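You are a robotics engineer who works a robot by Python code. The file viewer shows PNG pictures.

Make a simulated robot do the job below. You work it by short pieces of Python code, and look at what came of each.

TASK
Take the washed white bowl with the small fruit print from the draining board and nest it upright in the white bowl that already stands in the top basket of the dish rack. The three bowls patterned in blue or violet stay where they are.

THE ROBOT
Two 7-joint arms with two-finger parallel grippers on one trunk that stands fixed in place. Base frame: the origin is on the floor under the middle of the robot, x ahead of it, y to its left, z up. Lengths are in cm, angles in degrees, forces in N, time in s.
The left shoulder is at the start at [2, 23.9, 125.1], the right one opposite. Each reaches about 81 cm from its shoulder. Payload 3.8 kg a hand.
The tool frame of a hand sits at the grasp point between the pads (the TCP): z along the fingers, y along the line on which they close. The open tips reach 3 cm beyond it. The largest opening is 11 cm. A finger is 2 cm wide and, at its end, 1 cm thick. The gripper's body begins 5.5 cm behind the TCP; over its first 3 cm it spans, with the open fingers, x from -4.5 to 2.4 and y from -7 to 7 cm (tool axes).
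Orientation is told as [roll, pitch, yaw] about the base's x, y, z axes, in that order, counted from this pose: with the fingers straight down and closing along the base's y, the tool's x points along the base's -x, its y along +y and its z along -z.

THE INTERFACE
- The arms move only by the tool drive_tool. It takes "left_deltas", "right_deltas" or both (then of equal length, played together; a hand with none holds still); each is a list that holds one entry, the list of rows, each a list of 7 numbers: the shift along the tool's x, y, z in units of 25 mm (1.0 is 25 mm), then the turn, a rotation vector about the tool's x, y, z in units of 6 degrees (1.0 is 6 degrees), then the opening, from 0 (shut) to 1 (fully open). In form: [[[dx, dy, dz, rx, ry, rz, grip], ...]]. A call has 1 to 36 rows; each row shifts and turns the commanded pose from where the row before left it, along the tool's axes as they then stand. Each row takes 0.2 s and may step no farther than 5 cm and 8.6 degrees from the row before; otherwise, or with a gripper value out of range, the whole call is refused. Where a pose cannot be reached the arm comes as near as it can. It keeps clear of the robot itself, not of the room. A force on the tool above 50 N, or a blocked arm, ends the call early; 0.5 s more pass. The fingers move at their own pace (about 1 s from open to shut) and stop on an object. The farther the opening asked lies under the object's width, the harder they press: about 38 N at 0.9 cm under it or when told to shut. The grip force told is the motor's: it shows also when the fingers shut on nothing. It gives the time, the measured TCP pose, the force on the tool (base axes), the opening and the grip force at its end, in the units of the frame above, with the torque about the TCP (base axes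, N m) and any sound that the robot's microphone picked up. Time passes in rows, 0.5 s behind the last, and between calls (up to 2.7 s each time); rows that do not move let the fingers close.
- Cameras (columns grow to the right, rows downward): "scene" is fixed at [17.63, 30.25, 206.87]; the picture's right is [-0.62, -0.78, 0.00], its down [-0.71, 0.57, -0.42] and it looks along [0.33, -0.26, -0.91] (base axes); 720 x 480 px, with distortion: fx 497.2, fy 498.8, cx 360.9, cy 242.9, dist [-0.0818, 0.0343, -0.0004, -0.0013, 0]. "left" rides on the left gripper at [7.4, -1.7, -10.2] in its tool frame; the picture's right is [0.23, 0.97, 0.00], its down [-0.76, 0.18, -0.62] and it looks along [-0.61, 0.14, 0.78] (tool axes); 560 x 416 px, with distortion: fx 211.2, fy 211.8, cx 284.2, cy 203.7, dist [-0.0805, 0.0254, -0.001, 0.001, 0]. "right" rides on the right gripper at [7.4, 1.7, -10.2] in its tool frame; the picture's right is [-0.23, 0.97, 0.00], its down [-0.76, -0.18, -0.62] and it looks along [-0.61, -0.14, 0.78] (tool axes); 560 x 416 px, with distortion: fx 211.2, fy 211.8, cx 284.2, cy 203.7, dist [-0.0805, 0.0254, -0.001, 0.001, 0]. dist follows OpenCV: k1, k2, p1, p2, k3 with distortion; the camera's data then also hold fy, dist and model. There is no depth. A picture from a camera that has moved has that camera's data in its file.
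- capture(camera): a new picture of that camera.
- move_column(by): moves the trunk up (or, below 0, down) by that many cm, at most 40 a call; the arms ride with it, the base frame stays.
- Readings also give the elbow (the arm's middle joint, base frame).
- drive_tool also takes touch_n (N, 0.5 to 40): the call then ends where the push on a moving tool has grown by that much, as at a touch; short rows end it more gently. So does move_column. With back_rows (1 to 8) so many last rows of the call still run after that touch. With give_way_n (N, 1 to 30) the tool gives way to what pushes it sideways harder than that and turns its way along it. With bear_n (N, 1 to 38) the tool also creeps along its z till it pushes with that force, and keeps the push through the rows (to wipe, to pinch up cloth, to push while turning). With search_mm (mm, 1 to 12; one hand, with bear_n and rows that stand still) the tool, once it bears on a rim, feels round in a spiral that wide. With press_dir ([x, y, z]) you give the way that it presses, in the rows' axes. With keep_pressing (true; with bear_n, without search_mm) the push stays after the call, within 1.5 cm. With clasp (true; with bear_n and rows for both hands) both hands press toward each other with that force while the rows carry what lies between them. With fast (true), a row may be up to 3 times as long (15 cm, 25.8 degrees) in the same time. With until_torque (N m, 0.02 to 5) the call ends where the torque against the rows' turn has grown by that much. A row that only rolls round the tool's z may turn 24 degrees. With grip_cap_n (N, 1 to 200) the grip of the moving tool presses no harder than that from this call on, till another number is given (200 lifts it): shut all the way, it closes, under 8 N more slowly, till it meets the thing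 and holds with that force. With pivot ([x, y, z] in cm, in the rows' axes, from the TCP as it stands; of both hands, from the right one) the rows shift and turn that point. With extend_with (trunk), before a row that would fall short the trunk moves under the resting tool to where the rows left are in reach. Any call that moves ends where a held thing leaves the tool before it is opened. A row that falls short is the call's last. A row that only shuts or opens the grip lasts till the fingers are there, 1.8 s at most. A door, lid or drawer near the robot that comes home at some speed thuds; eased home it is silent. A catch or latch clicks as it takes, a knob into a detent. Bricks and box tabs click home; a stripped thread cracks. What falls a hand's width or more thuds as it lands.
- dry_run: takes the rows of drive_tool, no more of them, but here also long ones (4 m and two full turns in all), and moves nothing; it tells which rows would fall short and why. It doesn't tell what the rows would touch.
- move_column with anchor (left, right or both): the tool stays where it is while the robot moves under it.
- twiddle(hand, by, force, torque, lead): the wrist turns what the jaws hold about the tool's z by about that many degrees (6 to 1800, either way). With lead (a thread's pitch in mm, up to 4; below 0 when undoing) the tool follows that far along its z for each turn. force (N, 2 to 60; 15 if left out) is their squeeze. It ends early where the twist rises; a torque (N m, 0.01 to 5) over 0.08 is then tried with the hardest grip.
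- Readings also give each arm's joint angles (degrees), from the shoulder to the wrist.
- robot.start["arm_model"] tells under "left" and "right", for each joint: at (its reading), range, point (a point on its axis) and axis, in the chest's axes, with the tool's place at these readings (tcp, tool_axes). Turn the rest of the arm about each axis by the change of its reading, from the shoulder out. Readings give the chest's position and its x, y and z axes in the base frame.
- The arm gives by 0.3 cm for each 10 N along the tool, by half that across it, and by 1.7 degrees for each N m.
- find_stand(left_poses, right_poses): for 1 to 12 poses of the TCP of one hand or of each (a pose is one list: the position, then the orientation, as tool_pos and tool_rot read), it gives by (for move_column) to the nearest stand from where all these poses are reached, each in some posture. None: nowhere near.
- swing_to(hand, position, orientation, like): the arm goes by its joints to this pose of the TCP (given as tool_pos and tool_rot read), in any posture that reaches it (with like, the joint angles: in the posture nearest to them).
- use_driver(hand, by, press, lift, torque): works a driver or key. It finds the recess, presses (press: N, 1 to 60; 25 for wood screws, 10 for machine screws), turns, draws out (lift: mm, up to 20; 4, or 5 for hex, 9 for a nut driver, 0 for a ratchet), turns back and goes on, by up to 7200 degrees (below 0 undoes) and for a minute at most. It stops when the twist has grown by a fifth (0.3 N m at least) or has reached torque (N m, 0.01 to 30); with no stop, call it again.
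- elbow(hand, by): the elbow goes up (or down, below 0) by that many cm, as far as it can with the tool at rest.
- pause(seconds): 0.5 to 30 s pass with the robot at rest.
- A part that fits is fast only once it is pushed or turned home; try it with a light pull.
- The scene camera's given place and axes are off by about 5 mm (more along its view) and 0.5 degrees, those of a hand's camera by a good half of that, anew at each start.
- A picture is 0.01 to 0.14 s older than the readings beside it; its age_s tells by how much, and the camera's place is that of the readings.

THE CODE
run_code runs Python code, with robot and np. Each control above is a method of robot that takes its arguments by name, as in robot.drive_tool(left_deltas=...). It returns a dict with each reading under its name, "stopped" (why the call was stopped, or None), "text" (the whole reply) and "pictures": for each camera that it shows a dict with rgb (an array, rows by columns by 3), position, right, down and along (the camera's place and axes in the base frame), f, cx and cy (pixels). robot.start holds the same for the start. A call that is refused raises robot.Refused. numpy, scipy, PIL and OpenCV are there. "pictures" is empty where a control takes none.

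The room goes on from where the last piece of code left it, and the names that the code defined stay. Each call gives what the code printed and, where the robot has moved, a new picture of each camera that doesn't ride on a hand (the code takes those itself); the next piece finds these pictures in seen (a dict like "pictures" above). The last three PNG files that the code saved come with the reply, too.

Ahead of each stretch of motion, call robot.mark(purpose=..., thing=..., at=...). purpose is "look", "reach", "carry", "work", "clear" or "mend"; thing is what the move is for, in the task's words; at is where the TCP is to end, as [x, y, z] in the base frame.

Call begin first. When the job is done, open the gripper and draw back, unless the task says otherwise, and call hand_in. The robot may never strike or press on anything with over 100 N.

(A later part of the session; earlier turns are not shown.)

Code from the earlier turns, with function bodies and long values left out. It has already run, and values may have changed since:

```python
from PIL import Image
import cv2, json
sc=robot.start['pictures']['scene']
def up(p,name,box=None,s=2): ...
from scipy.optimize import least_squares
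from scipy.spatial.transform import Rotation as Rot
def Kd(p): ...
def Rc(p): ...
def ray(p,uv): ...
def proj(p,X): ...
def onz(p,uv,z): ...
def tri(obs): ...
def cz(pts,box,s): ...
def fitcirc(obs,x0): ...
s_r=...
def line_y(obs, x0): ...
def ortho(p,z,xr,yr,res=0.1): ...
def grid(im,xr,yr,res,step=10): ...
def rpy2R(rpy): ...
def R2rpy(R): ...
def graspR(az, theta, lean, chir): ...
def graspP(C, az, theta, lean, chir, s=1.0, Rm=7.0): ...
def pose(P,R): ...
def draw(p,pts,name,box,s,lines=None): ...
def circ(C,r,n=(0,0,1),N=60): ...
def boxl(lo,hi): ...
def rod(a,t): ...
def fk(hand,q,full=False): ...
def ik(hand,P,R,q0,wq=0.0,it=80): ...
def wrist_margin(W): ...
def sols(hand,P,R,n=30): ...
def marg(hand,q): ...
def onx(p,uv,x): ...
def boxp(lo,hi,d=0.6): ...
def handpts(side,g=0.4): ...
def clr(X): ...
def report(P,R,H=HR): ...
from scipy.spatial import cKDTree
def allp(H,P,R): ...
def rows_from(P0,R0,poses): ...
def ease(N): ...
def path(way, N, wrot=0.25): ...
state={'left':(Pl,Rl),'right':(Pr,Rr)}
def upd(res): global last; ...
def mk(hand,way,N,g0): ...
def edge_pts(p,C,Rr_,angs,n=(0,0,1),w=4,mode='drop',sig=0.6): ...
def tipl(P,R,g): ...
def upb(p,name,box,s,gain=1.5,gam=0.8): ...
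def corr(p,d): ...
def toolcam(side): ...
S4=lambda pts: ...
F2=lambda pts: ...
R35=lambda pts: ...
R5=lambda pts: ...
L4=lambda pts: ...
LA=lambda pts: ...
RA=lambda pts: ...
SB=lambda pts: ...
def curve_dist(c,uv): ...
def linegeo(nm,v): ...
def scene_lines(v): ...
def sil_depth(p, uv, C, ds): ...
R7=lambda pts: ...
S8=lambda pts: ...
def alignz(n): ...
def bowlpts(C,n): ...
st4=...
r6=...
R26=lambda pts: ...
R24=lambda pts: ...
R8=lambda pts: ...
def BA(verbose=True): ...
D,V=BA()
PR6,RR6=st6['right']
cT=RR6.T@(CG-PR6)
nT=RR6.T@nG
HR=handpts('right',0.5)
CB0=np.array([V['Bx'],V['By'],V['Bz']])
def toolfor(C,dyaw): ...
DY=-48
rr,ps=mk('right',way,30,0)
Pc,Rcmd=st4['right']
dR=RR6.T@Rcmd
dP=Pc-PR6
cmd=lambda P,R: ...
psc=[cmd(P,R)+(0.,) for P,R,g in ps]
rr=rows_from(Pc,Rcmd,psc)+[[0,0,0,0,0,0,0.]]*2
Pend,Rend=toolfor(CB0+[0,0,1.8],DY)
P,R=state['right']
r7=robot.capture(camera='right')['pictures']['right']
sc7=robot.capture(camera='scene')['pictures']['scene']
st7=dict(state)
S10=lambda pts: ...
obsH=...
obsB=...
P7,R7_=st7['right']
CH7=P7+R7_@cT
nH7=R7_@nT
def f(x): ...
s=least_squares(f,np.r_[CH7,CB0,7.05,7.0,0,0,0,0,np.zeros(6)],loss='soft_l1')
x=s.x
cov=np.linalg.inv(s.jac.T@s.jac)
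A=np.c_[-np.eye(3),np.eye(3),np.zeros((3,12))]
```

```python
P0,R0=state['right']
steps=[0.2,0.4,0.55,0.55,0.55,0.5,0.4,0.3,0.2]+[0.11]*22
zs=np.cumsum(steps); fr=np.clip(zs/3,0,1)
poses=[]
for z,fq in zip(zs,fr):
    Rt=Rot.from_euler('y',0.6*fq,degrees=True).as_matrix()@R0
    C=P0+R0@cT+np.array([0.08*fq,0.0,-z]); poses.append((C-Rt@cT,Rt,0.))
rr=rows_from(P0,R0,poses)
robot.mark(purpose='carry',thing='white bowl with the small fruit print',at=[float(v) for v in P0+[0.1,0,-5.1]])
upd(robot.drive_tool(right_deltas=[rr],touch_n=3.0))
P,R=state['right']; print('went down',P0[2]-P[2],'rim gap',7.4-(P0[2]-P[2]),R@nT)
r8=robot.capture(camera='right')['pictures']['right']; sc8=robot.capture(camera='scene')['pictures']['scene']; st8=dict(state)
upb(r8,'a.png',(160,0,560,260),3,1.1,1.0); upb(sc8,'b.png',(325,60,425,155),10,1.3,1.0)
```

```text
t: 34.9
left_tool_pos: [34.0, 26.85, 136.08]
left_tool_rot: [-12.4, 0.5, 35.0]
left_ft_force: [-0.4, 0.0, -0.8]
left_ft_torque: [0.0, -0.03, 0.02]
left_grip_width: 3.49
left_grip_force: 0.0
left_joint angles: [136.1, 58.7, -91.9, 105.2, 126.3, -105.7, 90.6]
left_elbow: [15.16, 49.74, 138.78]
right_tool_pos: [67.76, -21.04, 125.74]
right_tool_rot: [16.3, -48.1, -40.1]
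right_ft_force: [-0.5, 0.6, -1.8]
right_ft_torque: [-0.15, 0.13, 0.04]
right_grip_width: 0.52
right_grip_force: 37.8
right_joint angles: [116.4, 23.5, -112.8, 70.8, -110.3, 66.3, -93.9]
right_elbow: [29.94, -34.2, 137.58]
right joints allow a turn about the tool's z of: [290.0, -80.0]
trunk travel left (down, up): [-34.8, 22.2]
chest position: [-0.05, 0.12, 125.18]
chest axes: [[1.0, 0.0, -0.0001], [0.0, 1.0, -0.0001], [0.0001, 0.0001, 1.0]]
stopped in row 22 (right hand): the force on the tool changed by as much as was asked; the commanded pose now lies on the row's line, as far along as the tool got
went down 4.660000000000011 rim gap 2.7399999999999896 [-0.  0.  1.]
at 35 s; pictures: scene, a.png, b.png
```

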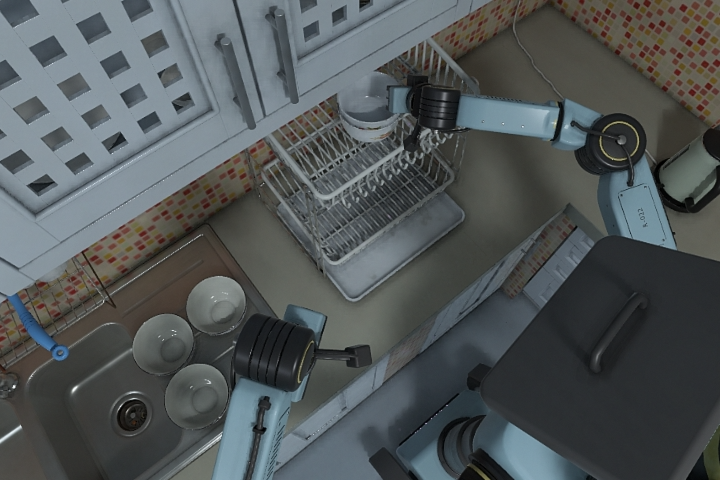

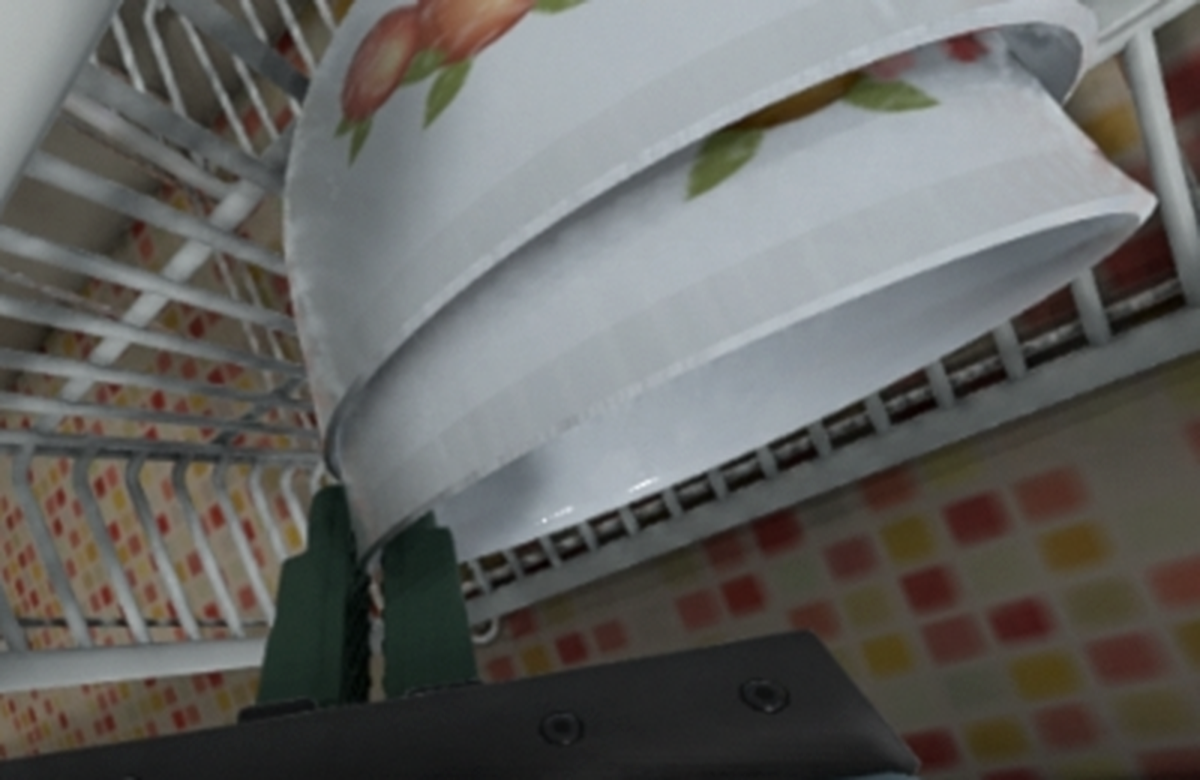

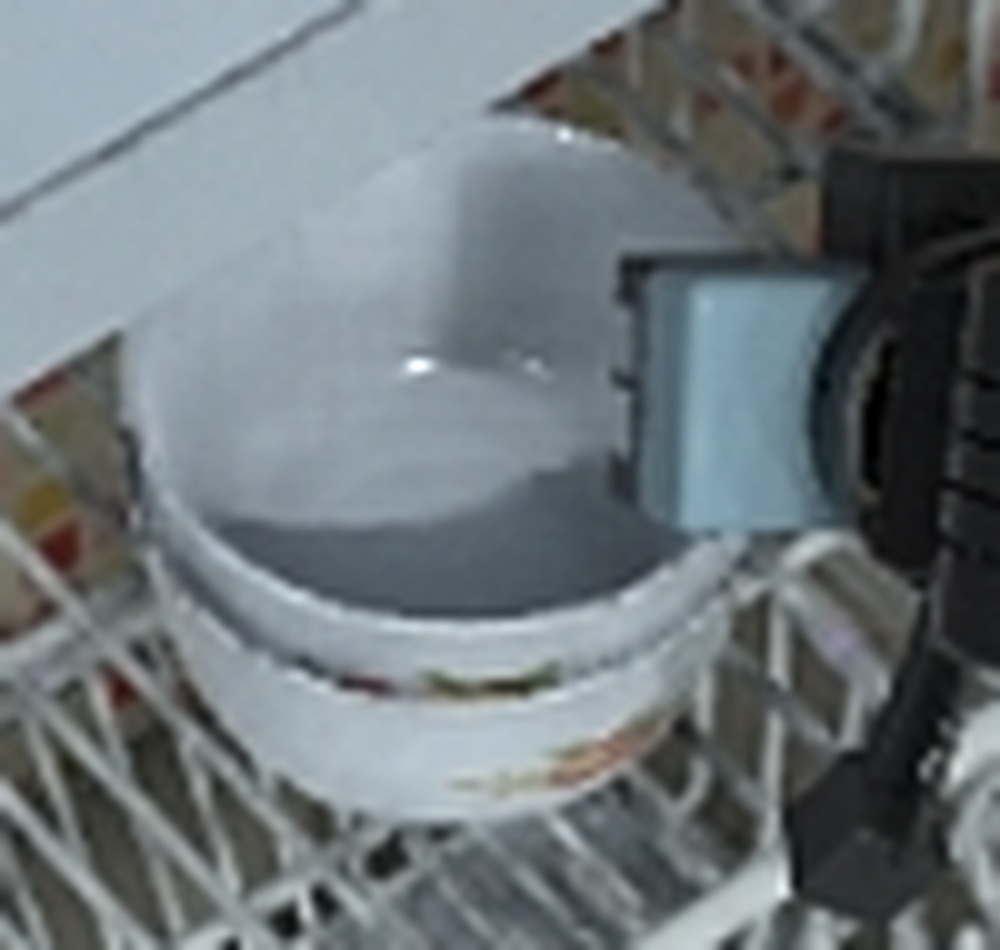

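```python
P0,R0=state['right']
poses=[(P0+[0,0,-0.06*(i+1)],R0,0.) for i in range(14)]
robot.mark(purpose='carry',thing='white bowl with the small fruit print',at=[float(v) for v in P0+[0,0,-0.4]])
upd(robot.drive_tool(right_deltas=[rows_from(P0,R0,poses)],touch_n=4.0))
P,R=state['right']; print('went down',P0[2]-P[2],'rim gap',7.4-(P7[2]-P[2]),R@nT)
r9=robot.capture(camera='right')['pictures']['right']; sc9=robot.capture(camera='scene')['pictures']['scene']; st9=dict(state)
upb(r9,'a.png',(160,0,560,260),3,1.1,1.0); upb(sc9,'b.png',(325,60,425,155),10,1.3,1.0)
```

```text
t: 36.5
left_tool_pos: [33.99, 26.85, 136.08]
left_tool_rot: [-12.4, 0.5, 35.0]
left_ft_force: [0.0, 0.3, 0.3]
left_ft_torque: [0.02, 0.01, 0.0]
left_grip_width: 3.49
left_grip_force: 0.1
left_joint angles: [136.1, 58.7, -91.9, 105.2, 126.3, -105.7, 90.6]
left_elbow: [15.16, 49.74, 138.78]
right_tool_pos: [67.74, -21.07, 125.63]
right_tool_rot: [16.4, -48.0, -40.2]
right_ft_force: [-0.3, -0.1, -0.9]
right_ft_torque: [-0.13, 0.04, -0.01]
right_grip_width: 0.52
right_grip_force: 38.3
right_joint angles: [116.4, 23.7, -112.9, 71.0, -110.5, 66.3, -93.8]
right_elbow: [29.86, -34.37, 137.91]
right joints allow a turn about the tool's z of: [290.0, -80.0]
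trunk travel left (down, up): [-34.8, 22.2]
chest position: [-0.07, 0.11, 125.18]
chest axes: [[1.0, 0.0, 0.0001], [0.0, 1.0, 0.0], [-0.0001, 0.0, 1.0]]
stopped in row 5 (right hand): the force on the tool changed by as much as was asked; the commanded pose now lies on the row's line, as far along as the tool got
went down 0.10999999999999943 rim gap 2.62999999999999 [ 0. -0.  1.]
at 36 s; pictures: scene, a.png, b.png
```

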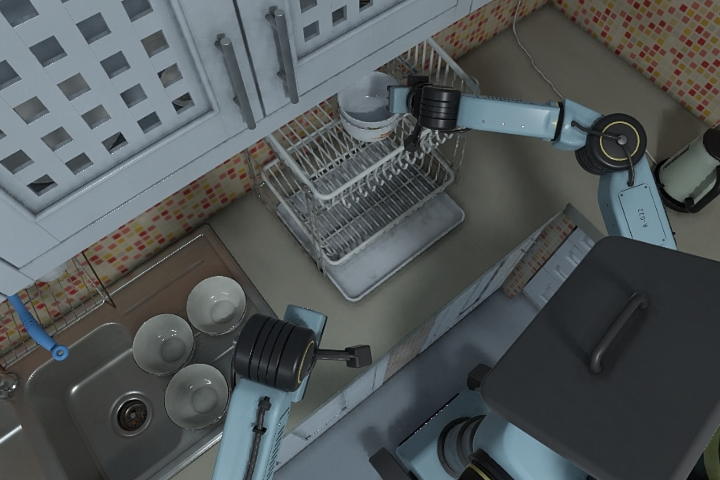

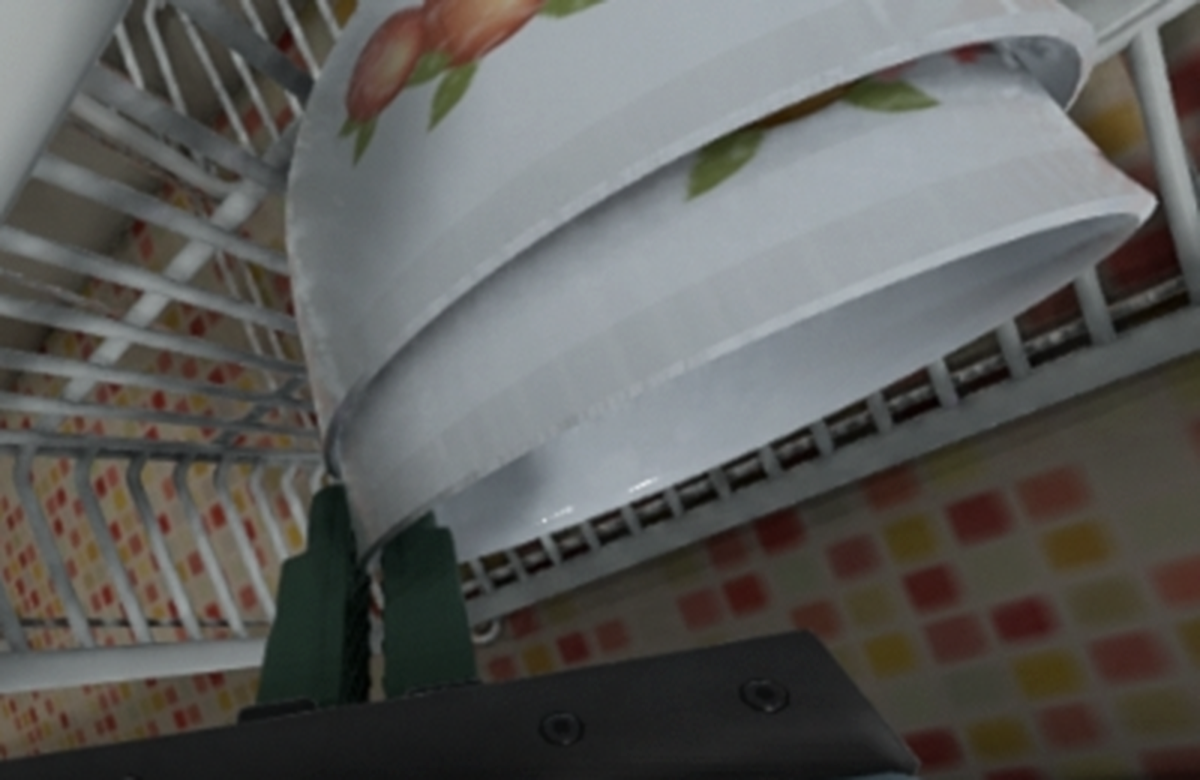

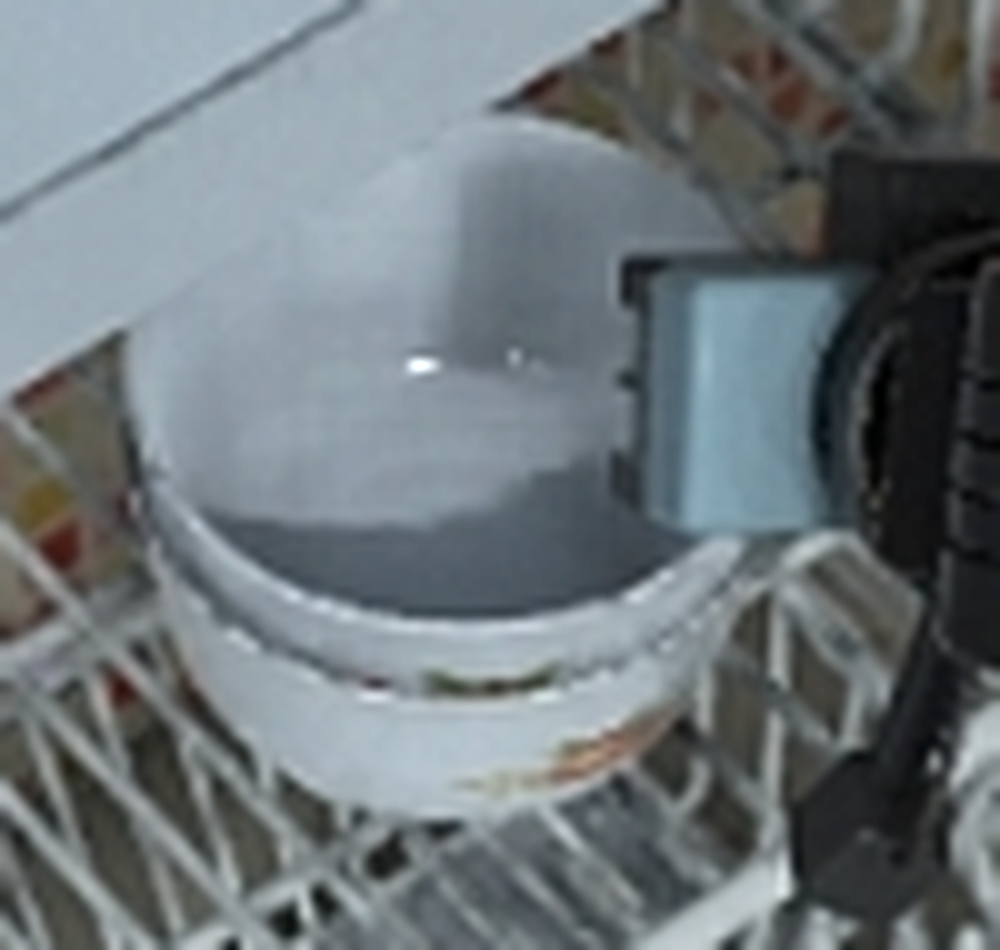

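```python
P0,R0=state['right']; zt=R0[:,2]
PRend=np.array([44,-22,137.])
ro=[[0,0,0,0,0,0,g] for g in (0.08,0.13,0.19,0.25,0.25)]
rr,ps=mk('right',[(P0-2.5*zt+[0,0,0.3],R0,0.25),(P0-6*zt+[0,0,0.3],R0,0.25),(P0-6*zt+[-7,0,3],R0,0.3),(PRend,R0,0.9)],18,0.25)
tN=cKDTree(np.vstack([bowlpts(P0+R0@cT,R0@nT),bowlpts(CB0,[0,0,1])]))
for P,R,g in [(P0,R0,0.25)]+ps:
    H=handpts('right',g*11); H['conn']=HR['conn']
    print(P,round(g,2),'bowls %.1f'%tN.query(allp(H,P,R))[0].min(),report(P,R,H))
d=robot.dry_run(right_deltas=[ro+rr]); print(d['text'])
```

```text
right max step cm/deg 2.39 0.0
[ 67.74 -21.07 125.63] 0.25 bowls 0.7 (('cam', 3.6), ('wrist', 6.3))
[ 67.61 -21.02 125.78] 0.25 bowls 0.7 (('cam', 3.8), ('wrist', 6.3))
[ 67.2  -20.89 126.22] 0.25 bowls 0.9 (('body', 4.3), ('wrist', 6.5))
[ 66.53 -20.66 126.93] 0.25 bowls 1.0 (('body', 5.0), ('wrist', 6.7))
[ 65.6  -20.33 127.85] 0.25 bowls 1.1 (('fing', 5.3), ('conn', 6.3))
[ 64.42 -19.82 129.  ] 0.25 bowls 1.6 (('fing', 5.6), ('conn', 5.7))
[ 62.91 -19.6  130.05] 0.25 bowls 2.3 (('fing', 5.6), ('conn', 5.8))
[ 60.99 -19.6  130.89] 0.27 bowls 3.5 (('fing', 5.4), ('conn', 6.5))
[ 58.79 -19.6  131.66] 0.28 bowls 5.3 (('fing', 5.9), ('conn', 7.4))
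[ 56.52 -19.6  132.43] 0.3 bowls 7.3 (('fing', 7.1), ('body', 8.8))
[ 54.34 -19.69 133.25] 0.4 bowls 9.4 (('fing', 8.7), ('body', 10.2))
[ 52.22 -19.94 134.03] 0.5 bowls 11.3 (('fing', 10.2), ('fing', 11.9))
[ 50.24 -20.29 134.76] 0.6 bowls 13.2 (('fing', 11.6), ('fing', 12.6))
[ 48.46 -20.71 135.41] 0.68 bowls 14.9 (('fing', 13.1), ('fing', 13.4))
[ 46.92 -21.12 135.96] 0.76 bowls 16.4 (('fing', 14.3), ('fing', 14.0))
[ 45.67 -21.48 136.41] 0.82 bowls 17.6 (('fing', 15.4), ('fing', 14.6))
[ 44.75 -21.76 136.74] 0.86 bowls 18.5 (('fing', 16.2), ('fing', 15.1))
[ 44.19 -21.94 136.93] 0.89 bowls 19.0 (('fing', 16.7), ('fing', 15.5))
[ 44. -22. 137.] 0.9 bowls 19.2 (('fing', 16.8), ('fing', 15.6))
every row is in reach
at 36 s; pictures: scene
```

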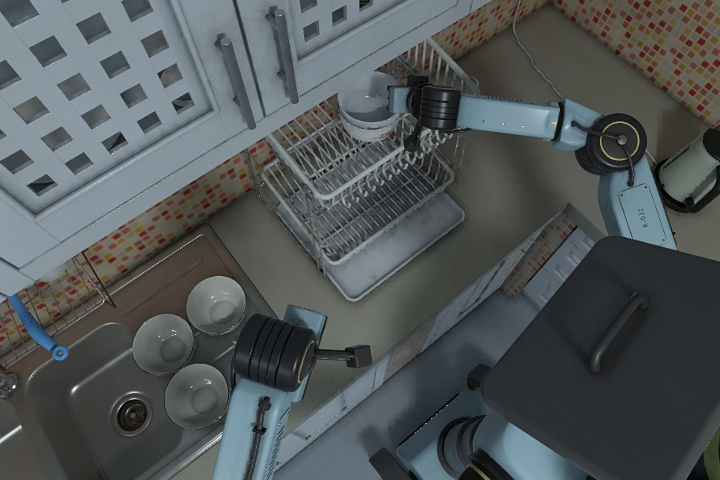

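```python
robot.mark(purpose='clear',thing='white bowl with the small fruit print',at=[float(v) for v in PRend])
upd(robot.drive_tool(right_deltas=[ro+rr]))
r10=robot.capture(camera='right')['pictures']['right']; sc10=robot.capture(camera='scene')['pictures']['scene']
up(r10,'a.png'); upb(sc10,'b.png',(325,60,425,155),10,1.3,1.0)
```

```text
t: 41.7
left_tool_pos: [33.99, 26.82, 136.09]
left_tool_rot: [-12.4, 0.5, 35.0]
left_ft_force: [0.0, -0.4, 0.3]
left_ft_torque: [0.0, 0.0, -0.02]
left_grip_width: 3.49
left_grip_force: 0.0
left_joint angles: [136.0, 58.7, -91.8, 105.3, 126.3, -105.7, 90.6]
left_elbow: [15.16, 49.74, 138.78]
right_tool_pos: [44.04, -22.03, 136.93]
right_tool_rot: [16.5, -48.1, -40.3]
right_ft_force: [-0.1, 1.1, 0.1]
right_ft_torque: [0.0, -0.01, 0.0]
right_grip_width: 9.82
right_grip_force: 0.1
right_joint angles: [141.8, 44.2, -103.7, 116.9, -97.4, 92.2, -80.4]
right_elbow: [17.95, -44.15, 144.41]
right joints allow a turn about the tool's z of: [250.0, -90.0]
trunk travel left (down, up): [-34.8, 22.2]
chest position: [-0.07, 0.09, 125.21]
chest axes: [[1.0, 0.0, 0.0001], [0.0, 1.0, 0.0002], [-0.0001, -0.0002, 1.0]]
at 42 s; pictures: scene, a.png, b.png
```

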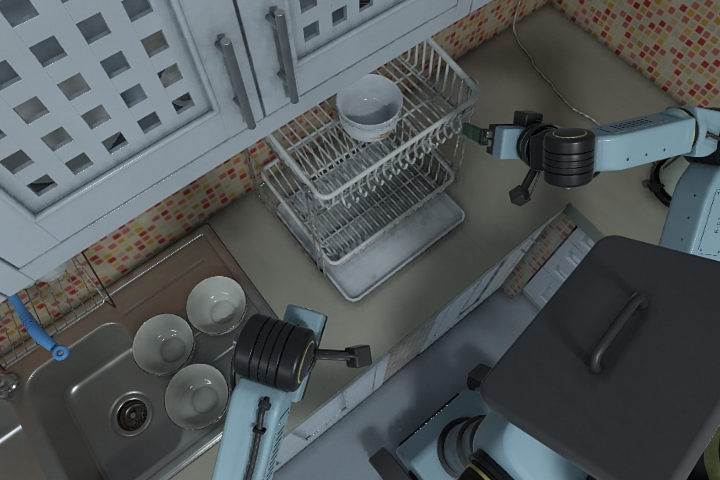

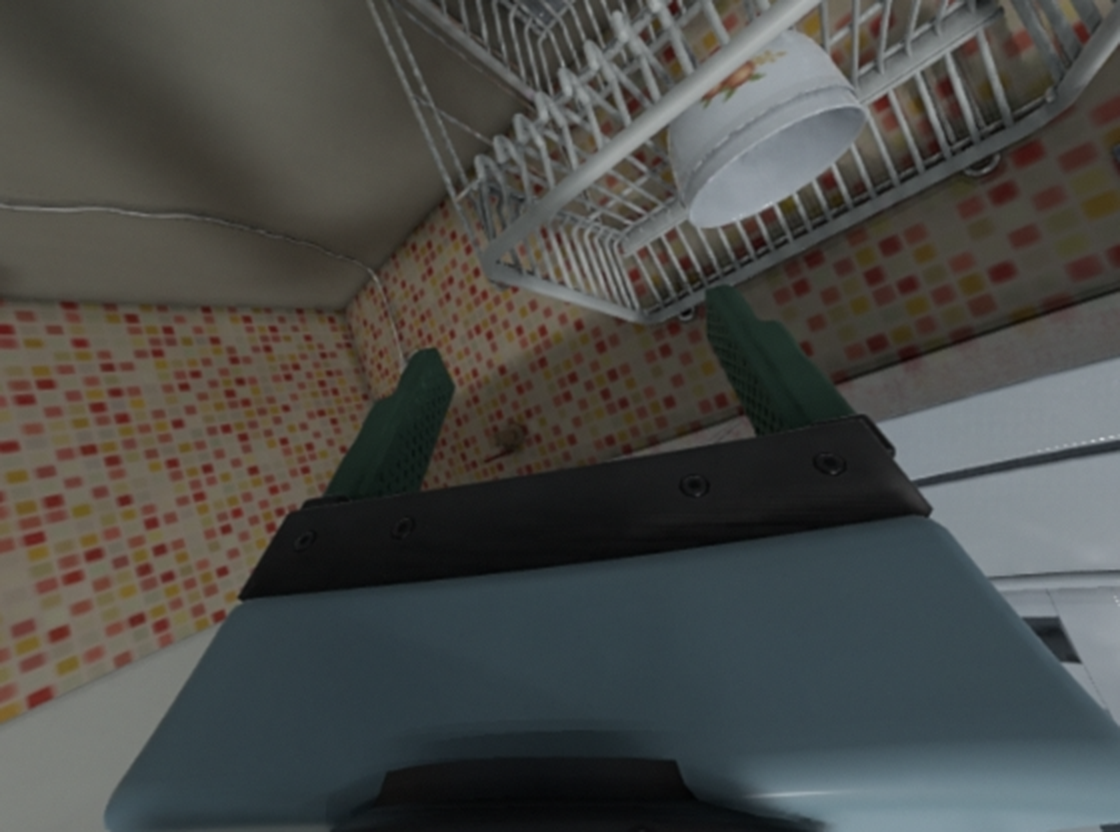

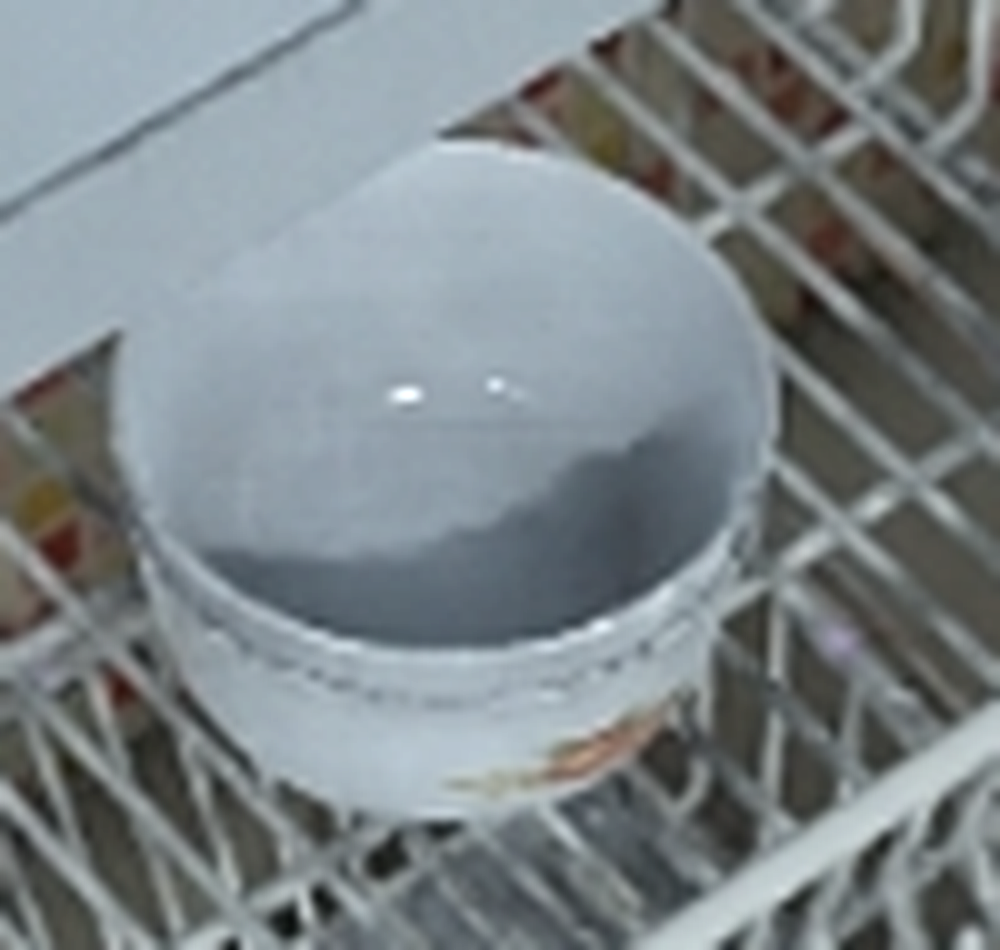

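```python
oS=S10([(110,410),(128,495),(190,570),(290,633),(440,664),(580,642),(690,580),(755,500),(780,405),(755,305),(690,218),(590,162),(470,138)])
oR=F2([(688,213),(700,187),(740,152),(790,122),(835,106),(862,108),(866,124),(845,153),(800,187),(750,215),(710,227)])
cs,cr=corr(sc10,D['S']),corr(r10,D['R'])
def f(x):
    cc=circ(x[:3],7.08,(*np.radians(x[3:5]),1),N=241)
    return np.r_[curve_dist(proj(cs,cc),oS),curve_dist(proj(cr,cc),oR)]
s=least_squares(f,[71.8,-15.3,125,0,0]); print('nested rim centre, tilt',s.x,np.std(s.fun),'rack bowl at start',CB0)
for nm,b in [('far right',(186,275,247,325)),('far left',(132,313,195,365)),('near left',(164,372,220,430))]:
    a=cv2.cvtColor(sc['rgb'],cv2.COLOR_RGB2GRAY)[b[1]:b[3],b[0]:b[2]]; c=cv2.cvtColor(sc10['rgb'],cv2.COLOR_RGB2GRAY)[b[1]-6:b[3]+6,b[0]-6:b[2]+6]
    m=cv2.matchTemplate(c,a,cv2.TM_CCOEFF_NORMED); print(nm,'shift px',np.array(np.unravel_index(m.argmax(),m.shape))-6,round(float(m.max()),2))
im=Image.fromarray(r10['rgb']).crop((310,0,460,130)).rotate(180).resize((1050,910),Image.LANCZOS); im.point(lambda v:min(255,int(v*1.5))).save('a.png')
```

```text
nested rim centre, tilt [ 72.14 -15.3  124.37  -0.48  -0.24] 0.36845828087759536 rack bowl at start [ 71.83 -15.39 122.88]
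far right shift px [0 0] 0.88
far left shift px [0 0] 0.89
near left shift px [0 0] 0.87
at 42 s; pictures: a.png
```

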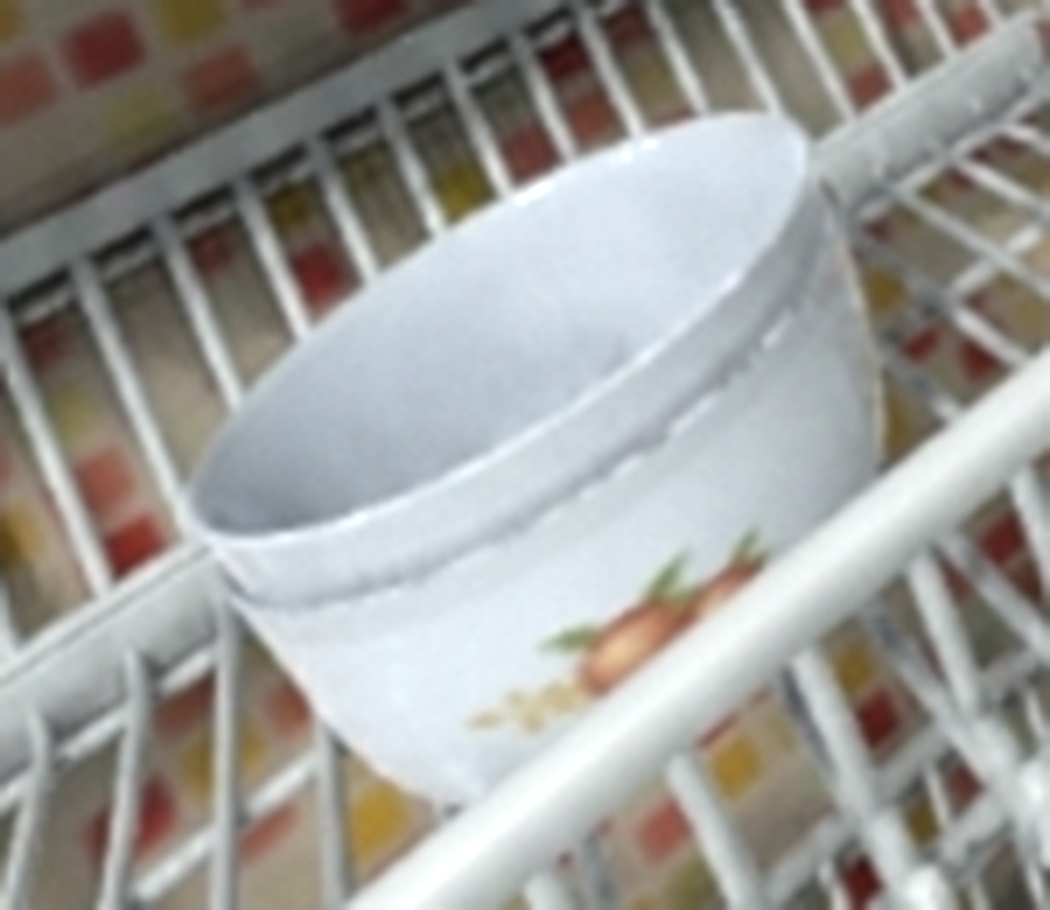

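Request:
hand_in()

```text
Handed in.
```

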